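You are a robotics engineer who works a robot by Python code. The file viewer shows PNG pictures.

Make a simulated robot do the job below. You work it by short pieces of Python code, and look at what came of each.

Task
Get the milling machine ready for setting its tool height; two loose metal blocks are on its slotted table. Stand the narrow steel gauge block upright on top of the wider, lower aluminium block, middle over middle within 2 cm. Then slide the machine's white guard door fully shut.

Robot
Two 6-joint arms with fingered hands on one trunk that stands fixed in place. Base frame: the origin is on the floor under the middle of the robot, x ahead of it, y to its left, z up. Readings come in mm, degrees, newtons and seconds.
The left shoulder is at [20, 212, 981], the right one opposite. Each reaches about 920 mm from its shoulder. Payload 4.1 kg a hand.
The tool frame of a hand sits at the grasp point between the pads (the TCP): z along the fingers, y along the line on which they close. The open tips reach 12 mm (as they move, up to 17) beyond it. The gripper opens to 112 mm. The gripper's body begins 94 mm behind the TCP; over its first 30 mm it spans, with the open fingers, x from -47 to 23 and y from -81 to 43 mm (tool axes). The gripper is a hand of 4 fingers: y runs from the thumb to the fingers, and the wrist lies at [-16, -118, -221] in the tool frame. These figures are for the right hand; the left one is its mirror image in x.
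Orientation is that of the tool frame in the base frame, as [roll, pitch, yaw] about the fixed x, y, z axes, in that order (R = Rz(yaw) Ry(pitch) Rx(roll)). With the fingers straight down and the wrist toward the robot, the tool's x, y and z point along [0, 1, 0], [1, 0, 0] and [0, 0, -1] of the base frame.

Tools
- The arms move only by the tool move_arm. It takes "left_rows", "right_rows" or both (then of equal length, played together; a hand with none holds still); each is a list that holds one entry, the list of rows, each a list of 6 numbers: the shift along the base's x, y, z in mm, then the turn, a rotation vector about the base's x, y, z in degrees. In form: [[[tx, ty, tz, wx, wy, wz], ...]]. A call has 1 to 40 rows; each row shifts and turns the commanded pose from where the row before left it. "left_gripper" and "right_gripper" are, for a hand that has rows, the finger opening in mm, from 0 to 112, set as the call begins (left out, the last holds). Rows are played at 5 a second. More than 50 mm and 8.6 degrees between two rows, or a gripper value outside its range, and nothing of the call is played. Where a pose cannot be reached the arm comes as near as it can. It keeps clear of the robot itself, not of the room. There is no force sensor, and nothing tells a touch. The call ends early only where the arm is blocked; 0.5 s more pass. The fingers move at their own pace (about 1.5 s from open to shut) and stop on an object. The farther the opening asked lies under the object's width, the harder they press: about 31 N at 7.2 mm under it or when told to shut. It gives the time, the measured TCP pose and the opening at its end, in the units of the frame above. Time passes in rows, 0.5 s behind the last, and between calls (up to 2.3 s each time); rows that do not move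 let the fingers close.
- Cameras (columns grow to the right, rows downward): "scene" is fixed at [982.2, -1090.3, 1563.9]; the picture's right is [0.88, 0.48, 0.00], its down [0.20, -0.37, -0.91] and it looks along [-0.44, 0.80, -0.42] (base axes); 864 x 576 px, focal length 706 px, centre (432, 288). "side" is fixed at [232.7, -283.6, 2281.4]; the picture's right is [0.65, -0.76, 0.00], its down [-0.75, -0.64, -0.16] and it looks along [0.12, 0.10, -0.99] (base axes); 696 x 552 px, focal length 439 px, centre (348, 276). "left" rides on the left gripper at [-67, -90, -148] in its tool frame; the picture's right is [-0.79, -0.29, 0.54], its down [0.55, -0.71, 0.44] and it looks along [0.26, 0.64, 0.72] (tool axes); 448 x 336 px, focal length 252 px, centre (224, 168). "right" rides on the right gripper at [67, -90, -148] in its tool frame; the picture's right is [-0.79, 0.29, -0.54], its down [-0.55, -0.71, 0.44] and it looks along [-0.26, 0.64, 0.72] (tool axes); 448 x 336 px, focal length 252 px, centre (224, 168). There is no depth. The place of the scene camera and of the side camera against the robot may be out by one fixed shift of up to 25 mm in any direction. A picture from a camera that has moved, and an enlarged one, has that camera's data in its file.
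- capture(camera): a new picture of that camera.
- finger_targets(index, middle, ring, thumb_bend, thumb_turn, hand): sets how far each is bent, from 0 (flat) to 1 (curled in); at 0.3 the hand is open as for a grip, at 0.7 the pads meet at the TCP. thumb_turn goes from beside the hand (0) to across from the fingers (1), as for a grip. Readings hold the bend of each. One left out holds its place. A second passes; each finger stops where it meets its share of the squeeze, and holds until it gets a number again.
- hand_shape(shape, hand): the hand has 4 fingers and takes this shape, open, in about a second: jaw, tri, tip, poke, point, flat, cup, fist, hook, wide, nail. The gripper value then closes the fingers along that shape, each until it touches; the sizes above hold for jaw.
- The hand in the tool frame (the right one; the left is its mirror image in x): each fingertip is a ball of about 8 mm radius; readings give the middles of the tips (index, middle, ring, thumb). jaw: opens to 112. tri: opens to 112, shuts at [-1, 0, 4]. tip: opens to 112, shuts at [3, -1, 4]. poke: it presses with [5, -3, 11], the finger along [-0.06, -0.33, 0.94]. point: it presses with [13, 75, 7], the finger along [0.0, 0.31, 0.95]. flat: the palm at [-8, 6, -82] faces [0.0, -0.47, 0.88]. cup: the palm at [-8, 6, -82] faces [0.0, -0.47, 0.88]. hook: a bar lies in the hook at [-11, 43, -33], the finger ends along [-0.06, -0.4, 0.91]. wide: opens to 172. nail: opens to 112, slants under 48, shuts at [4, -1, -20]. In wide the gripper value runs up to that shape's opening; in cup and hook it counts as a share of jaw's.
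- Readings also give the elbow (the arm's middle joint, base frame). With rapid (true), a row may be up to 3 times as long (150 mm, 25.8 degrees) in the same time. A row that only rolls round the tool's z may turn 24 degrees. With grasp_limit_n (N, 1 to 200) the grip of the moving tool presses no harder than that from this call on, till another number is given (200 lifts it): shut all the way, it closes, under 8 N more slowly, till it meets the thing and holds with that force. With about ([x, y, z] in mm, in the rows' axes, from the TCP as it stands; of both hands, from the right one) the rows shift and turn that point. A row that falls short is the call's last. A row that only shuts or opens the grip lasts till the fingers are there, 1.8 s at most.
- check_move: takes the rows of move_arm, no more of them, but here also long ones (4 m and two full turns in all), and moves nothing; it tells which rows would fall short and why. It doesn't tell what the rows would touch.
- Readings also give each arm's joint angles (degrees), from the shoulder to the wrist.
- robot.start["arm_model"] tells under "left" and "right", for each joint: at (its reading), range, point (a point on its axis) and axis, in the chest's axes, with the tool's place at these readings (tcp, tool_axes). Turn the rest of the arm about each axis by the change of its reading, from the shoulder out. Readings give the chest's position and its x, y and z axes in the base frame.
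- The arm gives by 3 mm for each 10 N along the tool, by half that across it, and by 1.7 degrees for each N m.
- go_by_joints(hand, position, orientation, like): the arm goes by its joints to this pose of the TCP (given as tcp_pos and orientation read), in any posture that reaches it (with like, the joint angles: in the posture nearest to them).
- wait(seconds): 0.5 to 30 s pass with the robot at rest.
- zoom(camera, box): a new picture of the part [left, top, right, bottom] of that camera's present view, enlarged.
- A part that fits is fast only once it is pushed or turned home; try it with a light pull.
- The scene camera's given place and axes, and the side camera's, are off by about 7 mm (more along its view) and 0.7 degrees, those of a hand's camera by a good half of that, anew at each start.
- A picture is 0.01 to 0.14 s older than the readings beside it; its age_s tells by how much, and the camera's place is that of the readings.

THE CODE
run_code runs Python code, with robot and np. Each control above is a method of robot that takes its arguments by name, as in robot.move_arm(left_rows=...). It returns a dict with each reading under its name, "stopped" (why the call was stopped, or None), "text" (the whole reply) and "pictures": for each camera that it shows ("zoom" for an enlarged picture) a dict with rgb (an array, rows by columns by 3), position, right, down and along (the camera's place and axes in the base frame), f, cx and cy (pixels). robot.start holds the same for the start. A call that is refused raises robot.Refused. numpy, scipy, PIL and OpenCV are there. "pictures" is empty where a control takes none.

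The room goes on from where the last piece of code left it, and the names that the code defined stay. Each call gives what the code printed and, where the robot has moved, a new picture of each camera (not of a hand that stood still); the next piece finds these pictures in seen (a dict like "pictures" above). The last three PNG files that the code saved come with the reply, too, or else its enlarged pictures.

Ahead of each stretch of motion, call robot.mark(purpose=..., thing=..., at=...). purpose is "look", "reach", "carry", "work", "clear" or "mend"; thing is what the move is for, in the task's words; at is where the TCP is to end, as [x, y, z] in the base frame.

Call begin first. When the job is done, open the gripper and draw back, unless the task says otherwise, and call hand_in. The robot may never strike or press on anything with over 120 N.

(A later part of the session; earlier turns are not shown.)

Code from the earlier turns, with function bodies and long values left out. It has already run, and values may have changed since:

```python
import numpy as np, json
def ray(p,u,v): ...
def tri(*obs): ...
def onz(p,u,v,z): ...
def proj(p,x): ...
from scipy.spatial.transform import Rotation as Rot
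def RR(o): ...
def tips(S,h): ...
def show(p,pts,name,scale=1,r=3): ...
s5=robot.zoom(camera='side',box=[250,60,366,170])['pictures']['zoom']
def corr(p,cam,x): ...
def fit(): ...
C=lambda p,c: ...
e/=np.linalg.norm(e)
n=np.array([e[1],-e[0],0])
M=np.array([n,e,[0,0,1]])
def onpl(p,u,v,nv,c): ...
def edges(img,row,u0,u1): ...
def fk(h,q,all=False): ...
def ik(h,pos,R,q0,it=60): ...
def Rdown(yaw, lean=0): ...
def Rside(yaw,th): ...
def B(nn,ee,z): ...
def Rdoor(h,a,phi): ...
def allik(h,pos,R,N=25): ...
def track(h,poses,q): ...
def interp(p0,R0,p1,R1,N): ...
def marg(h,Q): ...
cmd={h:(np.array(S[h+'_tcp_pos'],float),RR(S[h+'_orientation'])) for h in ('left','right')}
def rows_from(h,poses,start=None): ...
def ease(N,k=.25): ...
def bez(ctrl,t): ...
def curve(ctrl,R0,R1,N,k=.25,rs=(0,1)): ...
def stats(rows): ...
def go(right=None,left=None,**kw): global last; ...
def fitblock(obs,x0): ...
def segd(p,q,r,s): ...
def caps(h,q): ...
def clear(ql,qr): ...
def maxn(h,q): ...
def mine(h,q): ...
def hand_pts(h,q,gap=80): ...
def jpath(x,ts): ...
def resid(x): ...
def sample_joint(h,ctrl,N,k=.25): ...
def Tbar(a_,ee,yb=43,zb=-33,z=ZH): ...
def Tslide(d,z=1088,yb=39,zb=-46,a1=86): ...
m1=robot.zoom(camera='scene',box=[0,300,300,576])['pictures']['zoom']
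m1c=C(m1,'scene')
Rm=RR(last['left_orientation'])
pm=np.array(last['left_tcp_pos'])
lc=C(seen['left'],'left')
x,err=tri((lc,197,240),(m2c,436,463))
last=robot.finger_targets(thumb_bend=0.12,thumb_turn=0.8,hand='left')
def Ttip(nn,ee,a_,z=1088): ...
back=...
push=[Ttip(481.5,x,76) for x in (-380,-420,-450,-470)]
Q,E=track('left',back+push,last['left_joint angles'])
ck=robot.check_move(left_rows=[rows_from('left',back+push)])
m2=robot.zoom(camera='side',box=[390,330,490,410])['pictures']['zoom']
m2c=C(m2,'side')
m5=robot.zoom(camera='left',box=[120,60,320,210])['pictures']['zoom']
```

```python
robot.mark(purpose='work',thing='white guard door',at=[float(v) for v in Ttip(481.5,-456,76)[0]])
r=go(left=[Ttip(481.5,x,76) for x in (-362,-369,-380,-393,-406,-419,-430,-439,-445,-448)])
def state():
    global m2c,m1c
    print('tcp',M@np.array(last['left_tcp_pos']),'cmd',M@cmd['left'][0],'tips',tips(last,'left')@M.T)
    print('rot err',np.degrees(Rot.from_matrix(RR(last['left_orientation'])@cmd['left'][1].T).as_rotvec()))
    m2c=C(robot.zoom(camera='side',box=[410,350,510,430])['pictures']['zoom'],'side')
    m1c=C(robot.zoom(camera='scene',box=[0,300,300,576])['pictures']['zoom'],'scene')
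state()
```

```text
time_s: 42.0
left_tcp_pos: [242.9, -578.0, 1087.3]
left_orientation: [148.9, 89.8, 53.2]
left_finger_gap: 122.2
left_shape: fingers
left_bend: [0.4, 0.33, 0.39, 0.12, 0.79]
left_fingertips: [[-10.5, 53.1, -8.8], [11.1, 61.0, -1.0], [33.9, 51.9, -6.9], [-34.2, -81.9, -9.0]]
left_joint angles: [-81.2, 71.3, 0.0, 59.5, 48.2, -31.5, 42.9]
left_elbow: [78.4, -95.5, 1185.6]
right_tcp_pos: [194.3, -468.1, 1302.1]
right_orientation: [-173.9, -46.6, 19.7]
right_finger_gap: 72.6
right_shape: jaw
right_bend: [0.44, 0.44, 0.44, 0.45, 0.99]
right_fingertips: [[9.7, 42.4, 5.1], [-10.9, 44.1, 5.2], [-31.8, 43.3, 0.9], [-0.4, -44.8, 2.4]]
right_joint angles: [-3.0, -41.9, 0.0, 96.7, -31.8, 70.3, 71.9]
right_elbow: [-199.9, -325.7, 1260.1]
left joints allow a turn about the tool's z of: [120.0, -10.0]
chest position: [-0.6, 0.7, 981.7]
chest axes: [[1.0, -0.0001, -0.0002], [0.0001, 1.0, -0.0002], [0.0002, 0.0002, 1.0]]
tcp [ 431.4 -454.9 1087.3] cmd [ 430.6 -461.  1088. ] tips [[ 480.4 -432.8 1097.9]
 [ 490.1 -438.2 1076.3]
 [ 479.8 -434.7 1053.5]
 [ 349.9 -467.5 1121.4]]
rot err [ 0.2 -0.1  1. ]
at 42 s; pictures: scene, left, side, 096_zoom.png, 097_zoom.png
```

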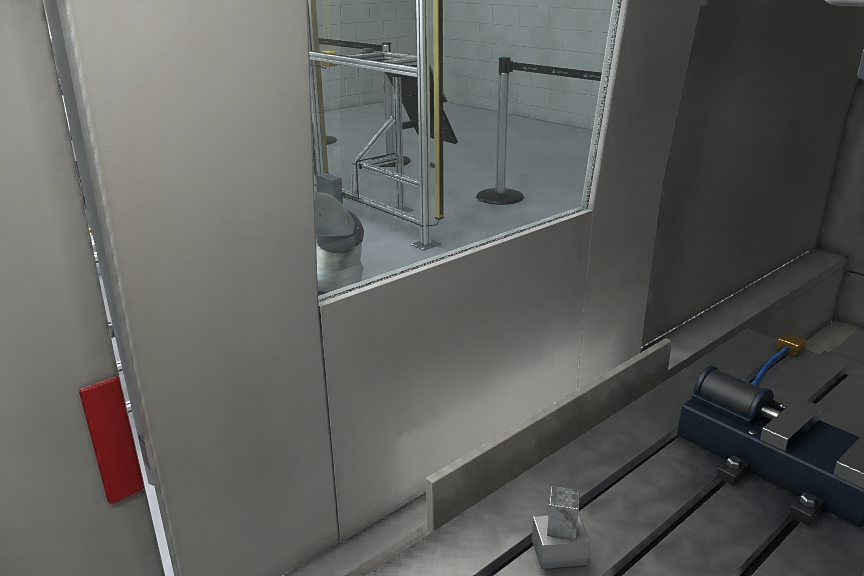

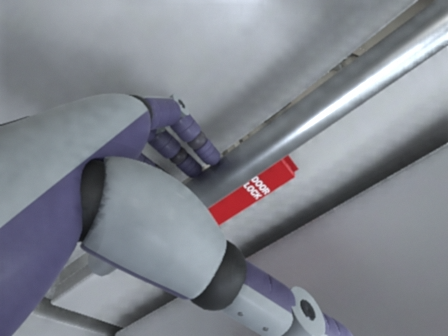

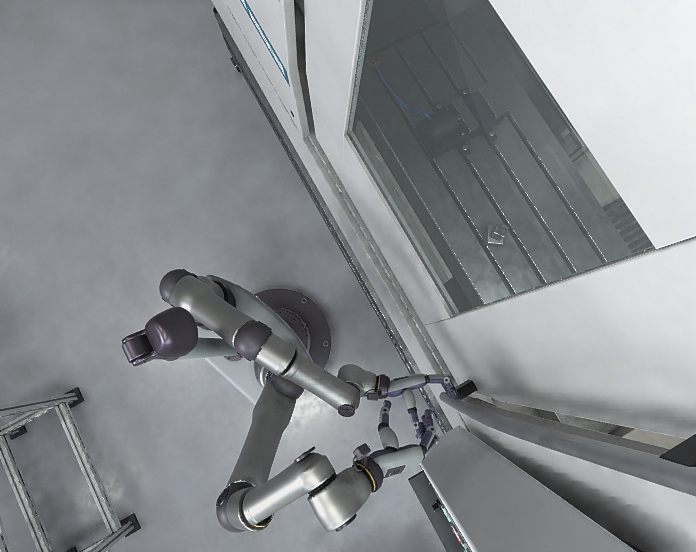

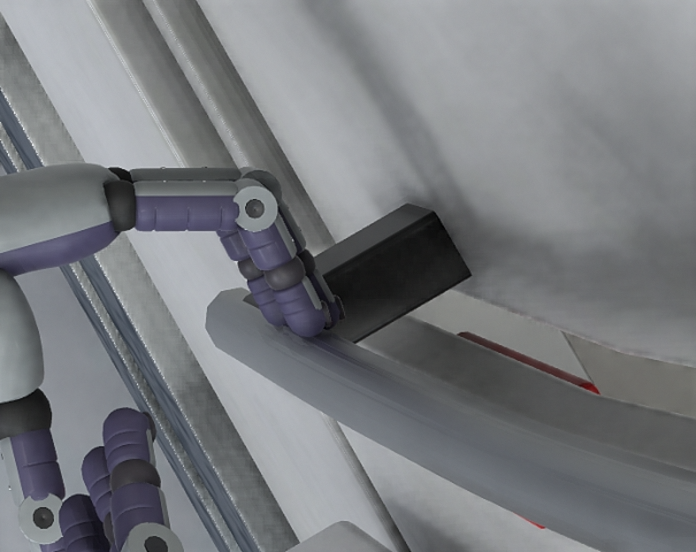

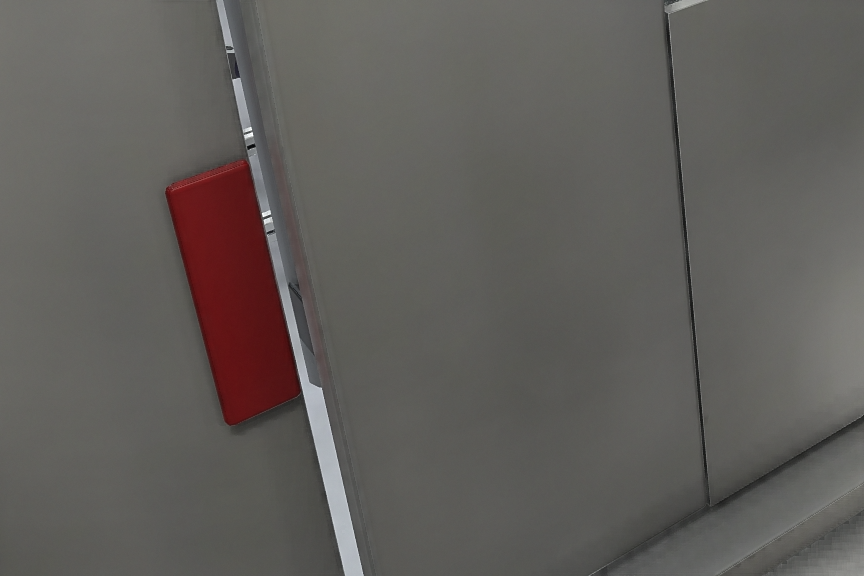

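```python
print('bracket',M@onz(m2c,434,210,1020.7),M@onz(m2c,471,274,1020.7))
for row in (480,560): print(row,edges(m1c['rgb'],row,300,400))
print('door edge scene',[M@onpl(m1c,*uv,n,562) for uv in [(360,560)]],'panel',[M@onpl(m1c,*uv,n,549) for uv in [(341,560)]])
print('seam',M@onpl(m1c,709,503,n,588))
m1o=C(m1,'scene');print('seam before',M@onpl(m1o,783,460,n,588))
```

```text
bracket [ 561.1 -438.1 1020.7] [ 561.  -466.9 1020.7]
480 [(317, 5), (323, 109), (343, 61), (355, 11), (357, 5)]
560 [(336, 8), (341, 71), (360, 87), (369, 6), (373, 11)]
door edge scene [array([ 562. , -481.8,  864.2])] panel [array([ 549. , -489.3,  859.2])]
seam [ 588.  -249.4  778.1]
seam before [ 588.  -183.2  777.2]
at 42 s; pictures: none, as the robot has not moved
```

```python
robot.mark(purpose='work',thing='white guard door',at=[float(v) for v in Ttip(481,-464,76)[0]])
r=go(left=[Ttip(481,x,76) for x in (-452,-457,-461,-464)])
state()
```

```text
time_s: 43.1
left_tcp_pos: [246.6, -585.1, 1086.9]
left_orientation: [173.5, 89.3, 80.0]
left_finger_gap: 122.4
left_shape: fingers
left_bend: [0.4, 0.33, 0.39, 0.12, 0.79]
left_fingertips: [[-11.9, 53.9, -8.8], [11.1, 61.0, -1.0], [32.7, 52.4, -7.5], [-34.2, -81.9, -9.0]]
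left_joint angles: [-81.5, 72.6, 0.0, 55.4, 55.7, -31.3, 35.1]
left_elbow: [73.0, -101.8, 1175.9]
right_tcp_pos: [192.6, -467.8, 1302.4]
right_orientation: [-173.9, -46.6, 19.6]
right_finger_gap: 72.6
right_shape: jaw
right_bend: [0.44, 0.44, 0.44, 0.45, 0.99]
right_fingertips: [[9.7, 42.4, 5.1], [-10.9, 44.1, 5.2], [-31.8, 43.3, 0.9], [-0.4, -44.8, 2.4]]
right_joint angles: [-3.3, -41.9, 0.0, 96.8, -32.2, 70.5, 72.2]
right_elbow: [-199.4, -327.2, 1258.2]
left joints allow a turn about the tool's z of: [110.0, -10.0]
chest position: [-0.2, 0.9, 980.4]
chest axes: [[1.0, 0.0006, -0.0003], [-0.0006, 1.0, -0.0009], [0.0003, 0.0009, 1.0]]
tcp [ 437.4 -460.3 1086.9] cmd [ 430.1 -477.  1088. ] tips [[ 486.3 -436.1 1099. ]
 [ 495.3 -441.2 1075.9]
 [ 485.1 -437.2 1054.4]
 [ 356.5 -476.3 1121.1]]
rot err [ 0.7 -0.1  3.2]
at 43 s; pictures: scene, left, side, 100_zoom.png, 101_zoom.png
```

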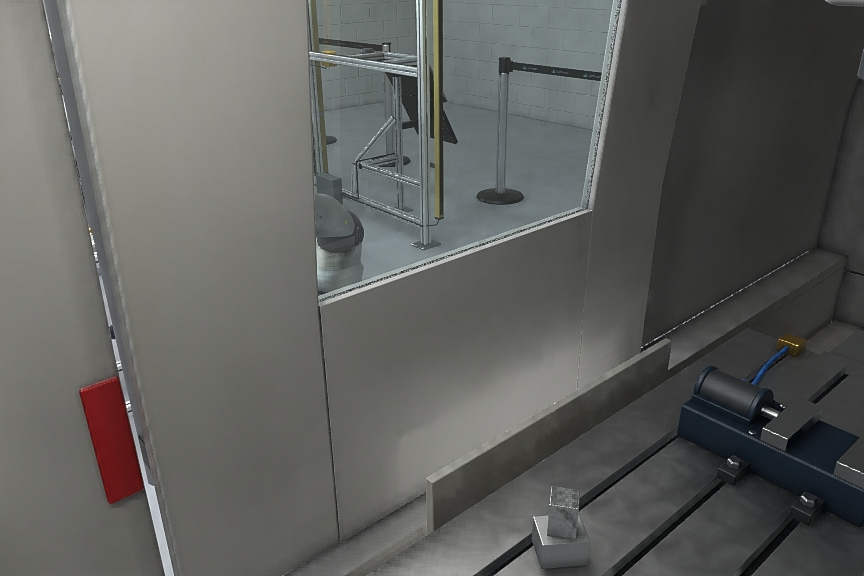

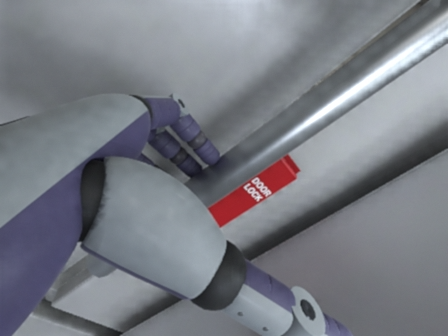

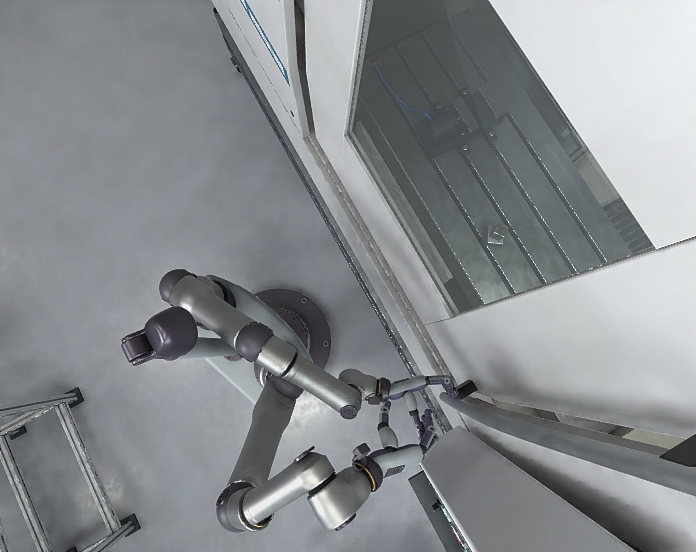

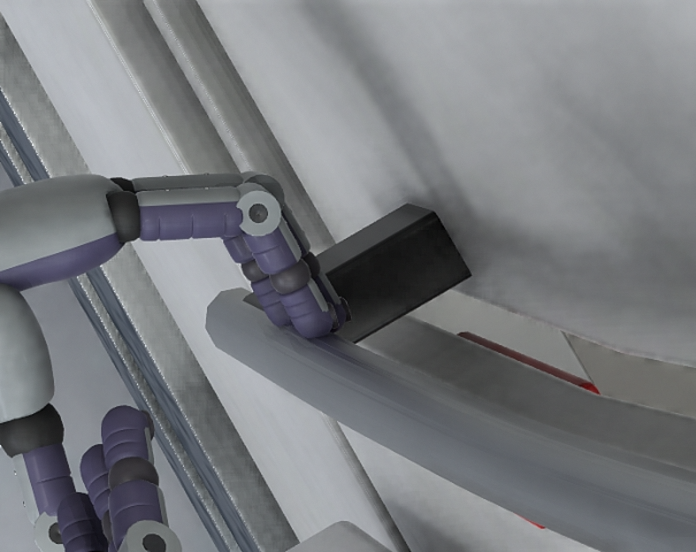

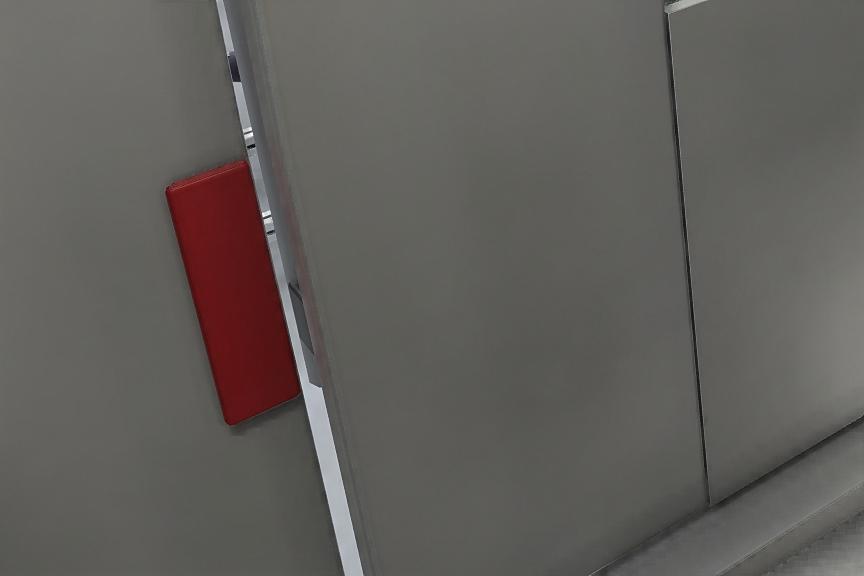

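```python
for row in (480,560): print(row,edges(m1c['rgb'],row,300,400))
t1=robot.zoom(camera='scene',box=[560,180,860,380])['pictures']['zoom']
t2=robot.zoom(camera='side',box=[250,20,410,160])['pictures']['zoom']
t3=robot.zoom(camera='side',box=[520,370,696,510])['pictures']['zoom']
sc=C(seen['scene'],'scene')
print('trailing edge',[M@onpl(sc,*uv,n,588) for uv in [(643,345),(662,180),(698,8)]])
```

```text
480 [(323, 106), (343, 57), (355, 10)]
560 [(336, 6), (341, 69), (360, 82), (369, 10), (373, 11)]
trailing edge [array([588. , 530.7, 820.5]), array([ 588. ,  522.9, 1183.2]), array([ 588. ,  569.5, 1487. ])]
at 43 s; pictures: 103_zoom.png, 104_zoom.png, 105_zoom.png
```

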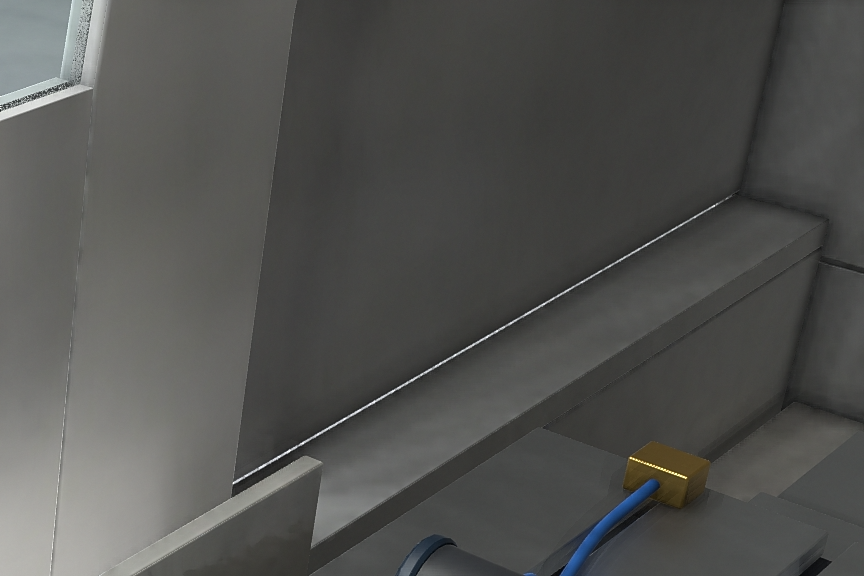

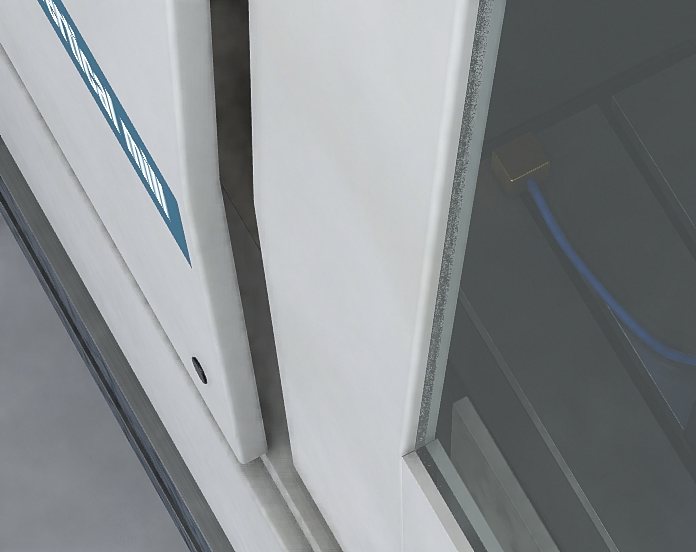

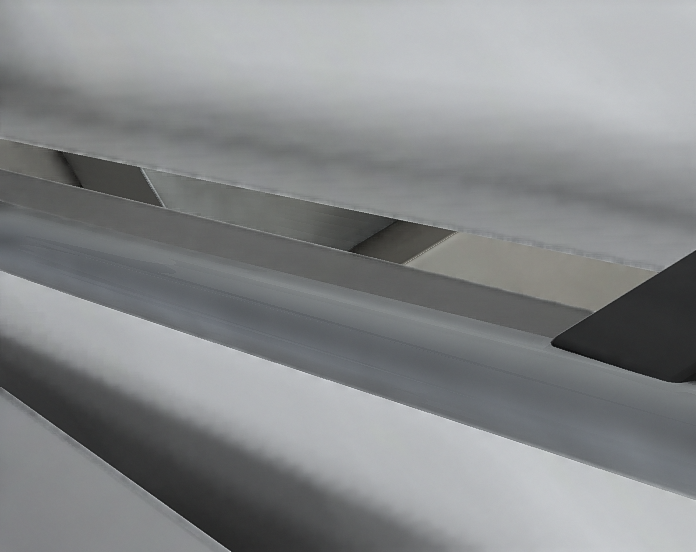

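```python
t2c=C(t2,'side');t1c=C(t1,'scene')
for z in (772,780): print(z,'left panel foot',M@onz(t2c,243,464,z),M@onz(t2c,267,452,z),'door foot',M@onz(t2c,296,470,z))
print('kinks',[M@onz(t2c,*uv,1182) for uv in [(178,205),(219,180),(255,212)]])
print('door trailing scene',[M@onpl(t1c,234,484,n,nn) for nn in (582,585,588)])
print('left panel on n=522',[M@onpl(t2c,*uv,n,522) for uv in [(178,205),(243,464)]],'door on n=561',[M@onpl(t2c,*uv,n,561) for uv in [(255,212),(296,470)]])
```

```text
772 left panel foot [522.6 549.4 772. ] [547.6 549.1 772. ] door foot [562.8 520.5 772. ]
780 left panel foot [521.4 545.5 780. ] [546.4 545.2 780. ] door foot [561.4 516.7 780. ]
kinks [array([ 513.1,  540.3, 1182. ]), array([ 546.8,  543.3, 1182. ]), array([ 557.3,  509.9, 1182. ])]
door trailing scene [array([582. , 535.4, 808.7]), array([585. , 530.4, 811.9]), array([588. , 525.3, 815.1])]
left panel on n=522 [array([ 522. ,  570.9, 1135.6]), array([522. , 547.4, 776.1])] door on n=561 [array([ 561. ,  520.1, 1165.8]), array([561. , 515.6, 782.4])]
at 43 s; pictures: none, as the robot has not moved
```

```python
p0,R0=cmd['left']
pe=B(385,-290,1100);Re=Rdoor('left',68,0)
ret=curve([p0,p0+e*80,pe],R0,Re,9,k=.35,rs=(.2,1))
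Q,E=track('left',ret,last['left_joint angles']);print(E.max(),[round(clear(q,last['right_joint angles'])[0]) for q in Q],stats(rows_from('left',ret)))
ck=robot.check_move(left_rows=[rows_from('left',ret)]);print(ck['text'])
assert 'every row' in ck['text']
robot.mark(purpose='clear',thing='white guard door',at=[float(v) for v in pe])
r=go(left=ret)
state()
for row in (480,560): print(row,edges(m1c['rgb'],row,300,400))
f1=robot.zoom(camera='scene',box=[490,460,640,576])
```

```text
0.04584647700617416 [74, 78, 81, 70, 58, 49, 46, 45, 45] (9, np.float64(33.1), np.float64(1.7))
every row is in reach
left fingertips at the last pose, as now bent (base frame): [[312.0, -397.0, 1111.0], [319.0, -405.0, 1089.0], [310.0, -398.0, 1067.0], [176.0, -400.0, 1134.0]]
time_s: 45.2
left_tcp_pos: [256.7, -406.4, 1098.9]
left_orientation: [152.3, 89.6, 63.6]
left_finger_gap: 122.1
left_shape: fingers
left_bend: [0.4, 0.38, 0.41, 0.16, 0.8]
left_fingertips: [[-10.3, 52.7, -9.3], [11.3, 53.0, 0.2], [32.3, 50.7, -7.8], [-34.2, -81.9, -9.0]]
left_joint angles: [-81.0, 49.4, 0.0, 105.5, 38.1, -53.3, 61.1]
left_elbow: [68.9, 1.3, 1287.9]
right_tcp_pos: [191.9, -469.1, 1303.8]
right_orientation: [-173.9, -46.6, 19.6]
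right_finger_gap: 72.6
right_shape: jaw
right_bend: [0.44, 0.44, 0.44, 0.45, 0.99]
right_fingertips: [[9.7, 42.4, 5.1], [-10.9, 44.1, 5.2], [-31.8, 43.3, 0.9], [-0.4, -44.8, 2.4]]
right_joint angles: [-3.5, -41.8, 0.0, 96.7, -32.3, 70.5, 72.4]
right_elbow: [-199.0, -327.6, 1258.5]
left joints allow a turn about the tool's z of: [270.0, -40.0]
chest position: [-0.7, -0.3, 980.4]
chest axes: [[1.0, 0.0, -0.0001], [0.0, 1.0, 0.0], [0.0001, 0.0, 1.0]]
tcp [ 383.7 -289.5 1098.9] cmd [ 385. -290. 1100.] tips [[ 429.1 -261.3 1109.4]
 [ 432.9 -269.8 1087.8]
 [ 427.8 -263.1 1066.8]
 [ 304.4 -312.1 1132.9]]
rot err [ 0.4 -0.2 -0. ]
480 [(323, 107), (343, 63), (351, 5), (355, 9)]
560 [(336, 8), (341, 72), (360, 88), (369, 8), (373, 11)]
at 45 s; pictures: scene, left, side, 108_zoom.png, 109_zoom.png, 110_zoom.png
```

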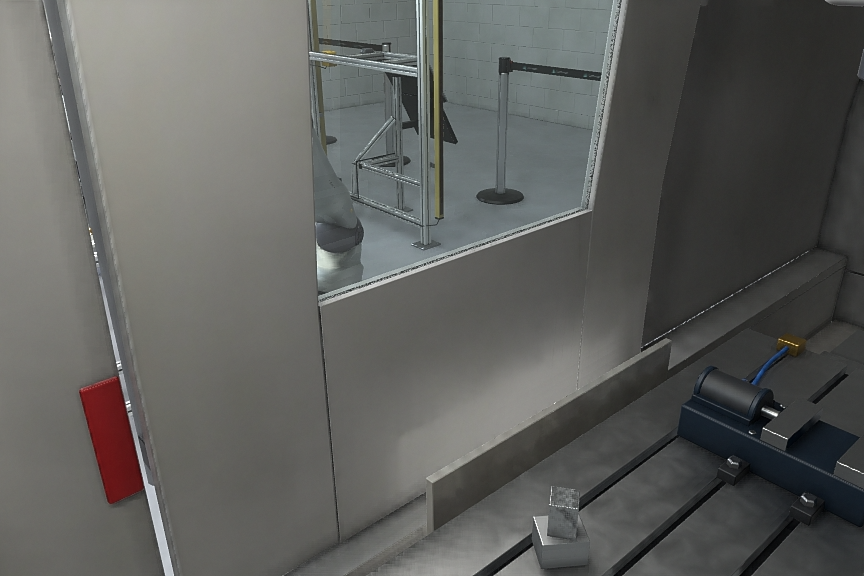

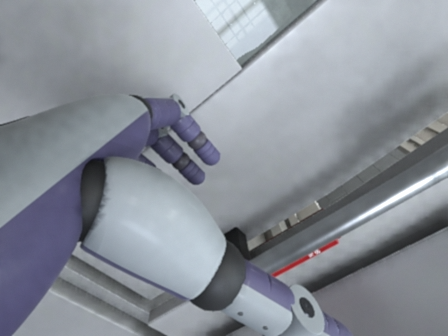

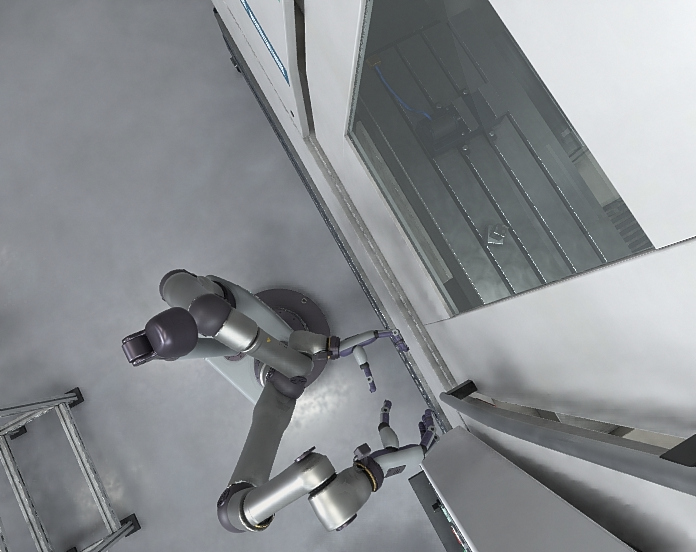

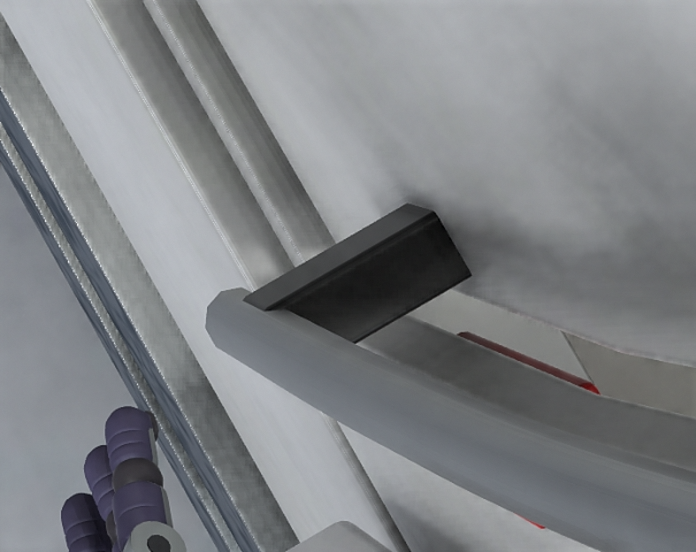

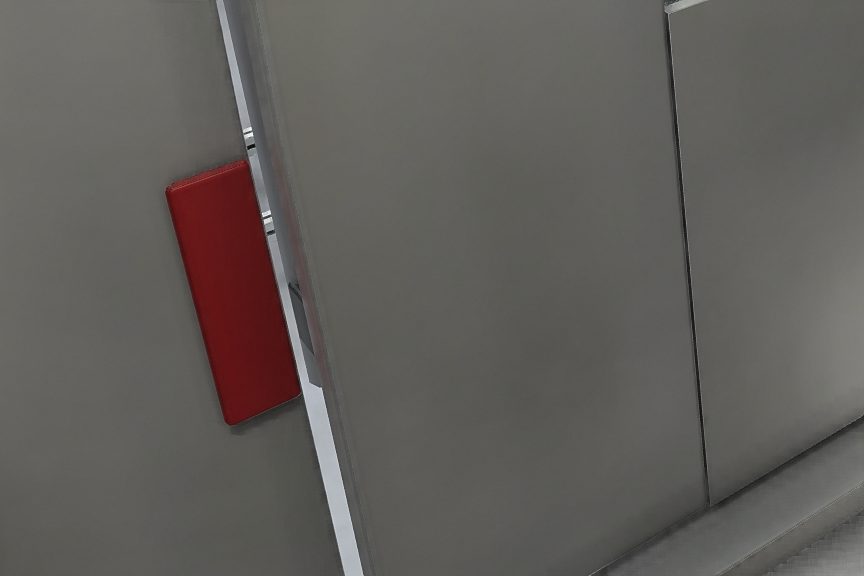

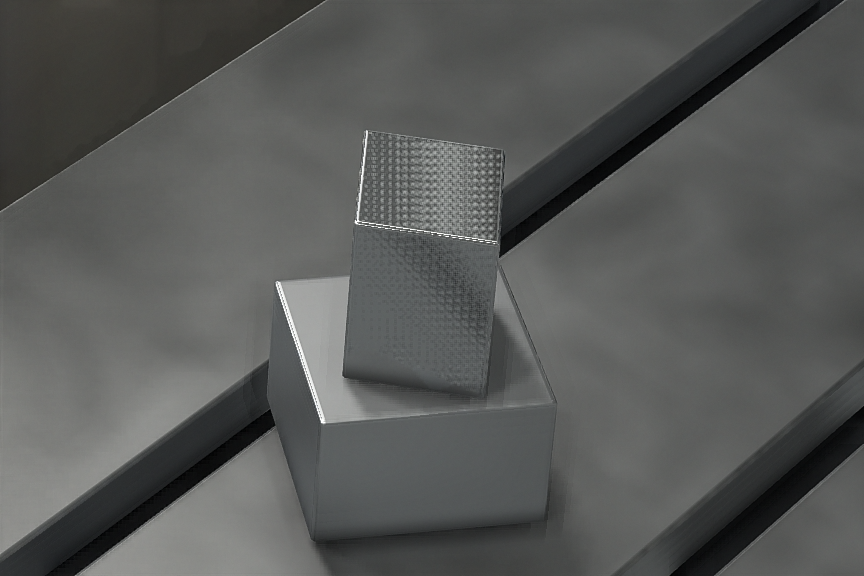

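Request:
hand_in()

```text
Handed in.
```

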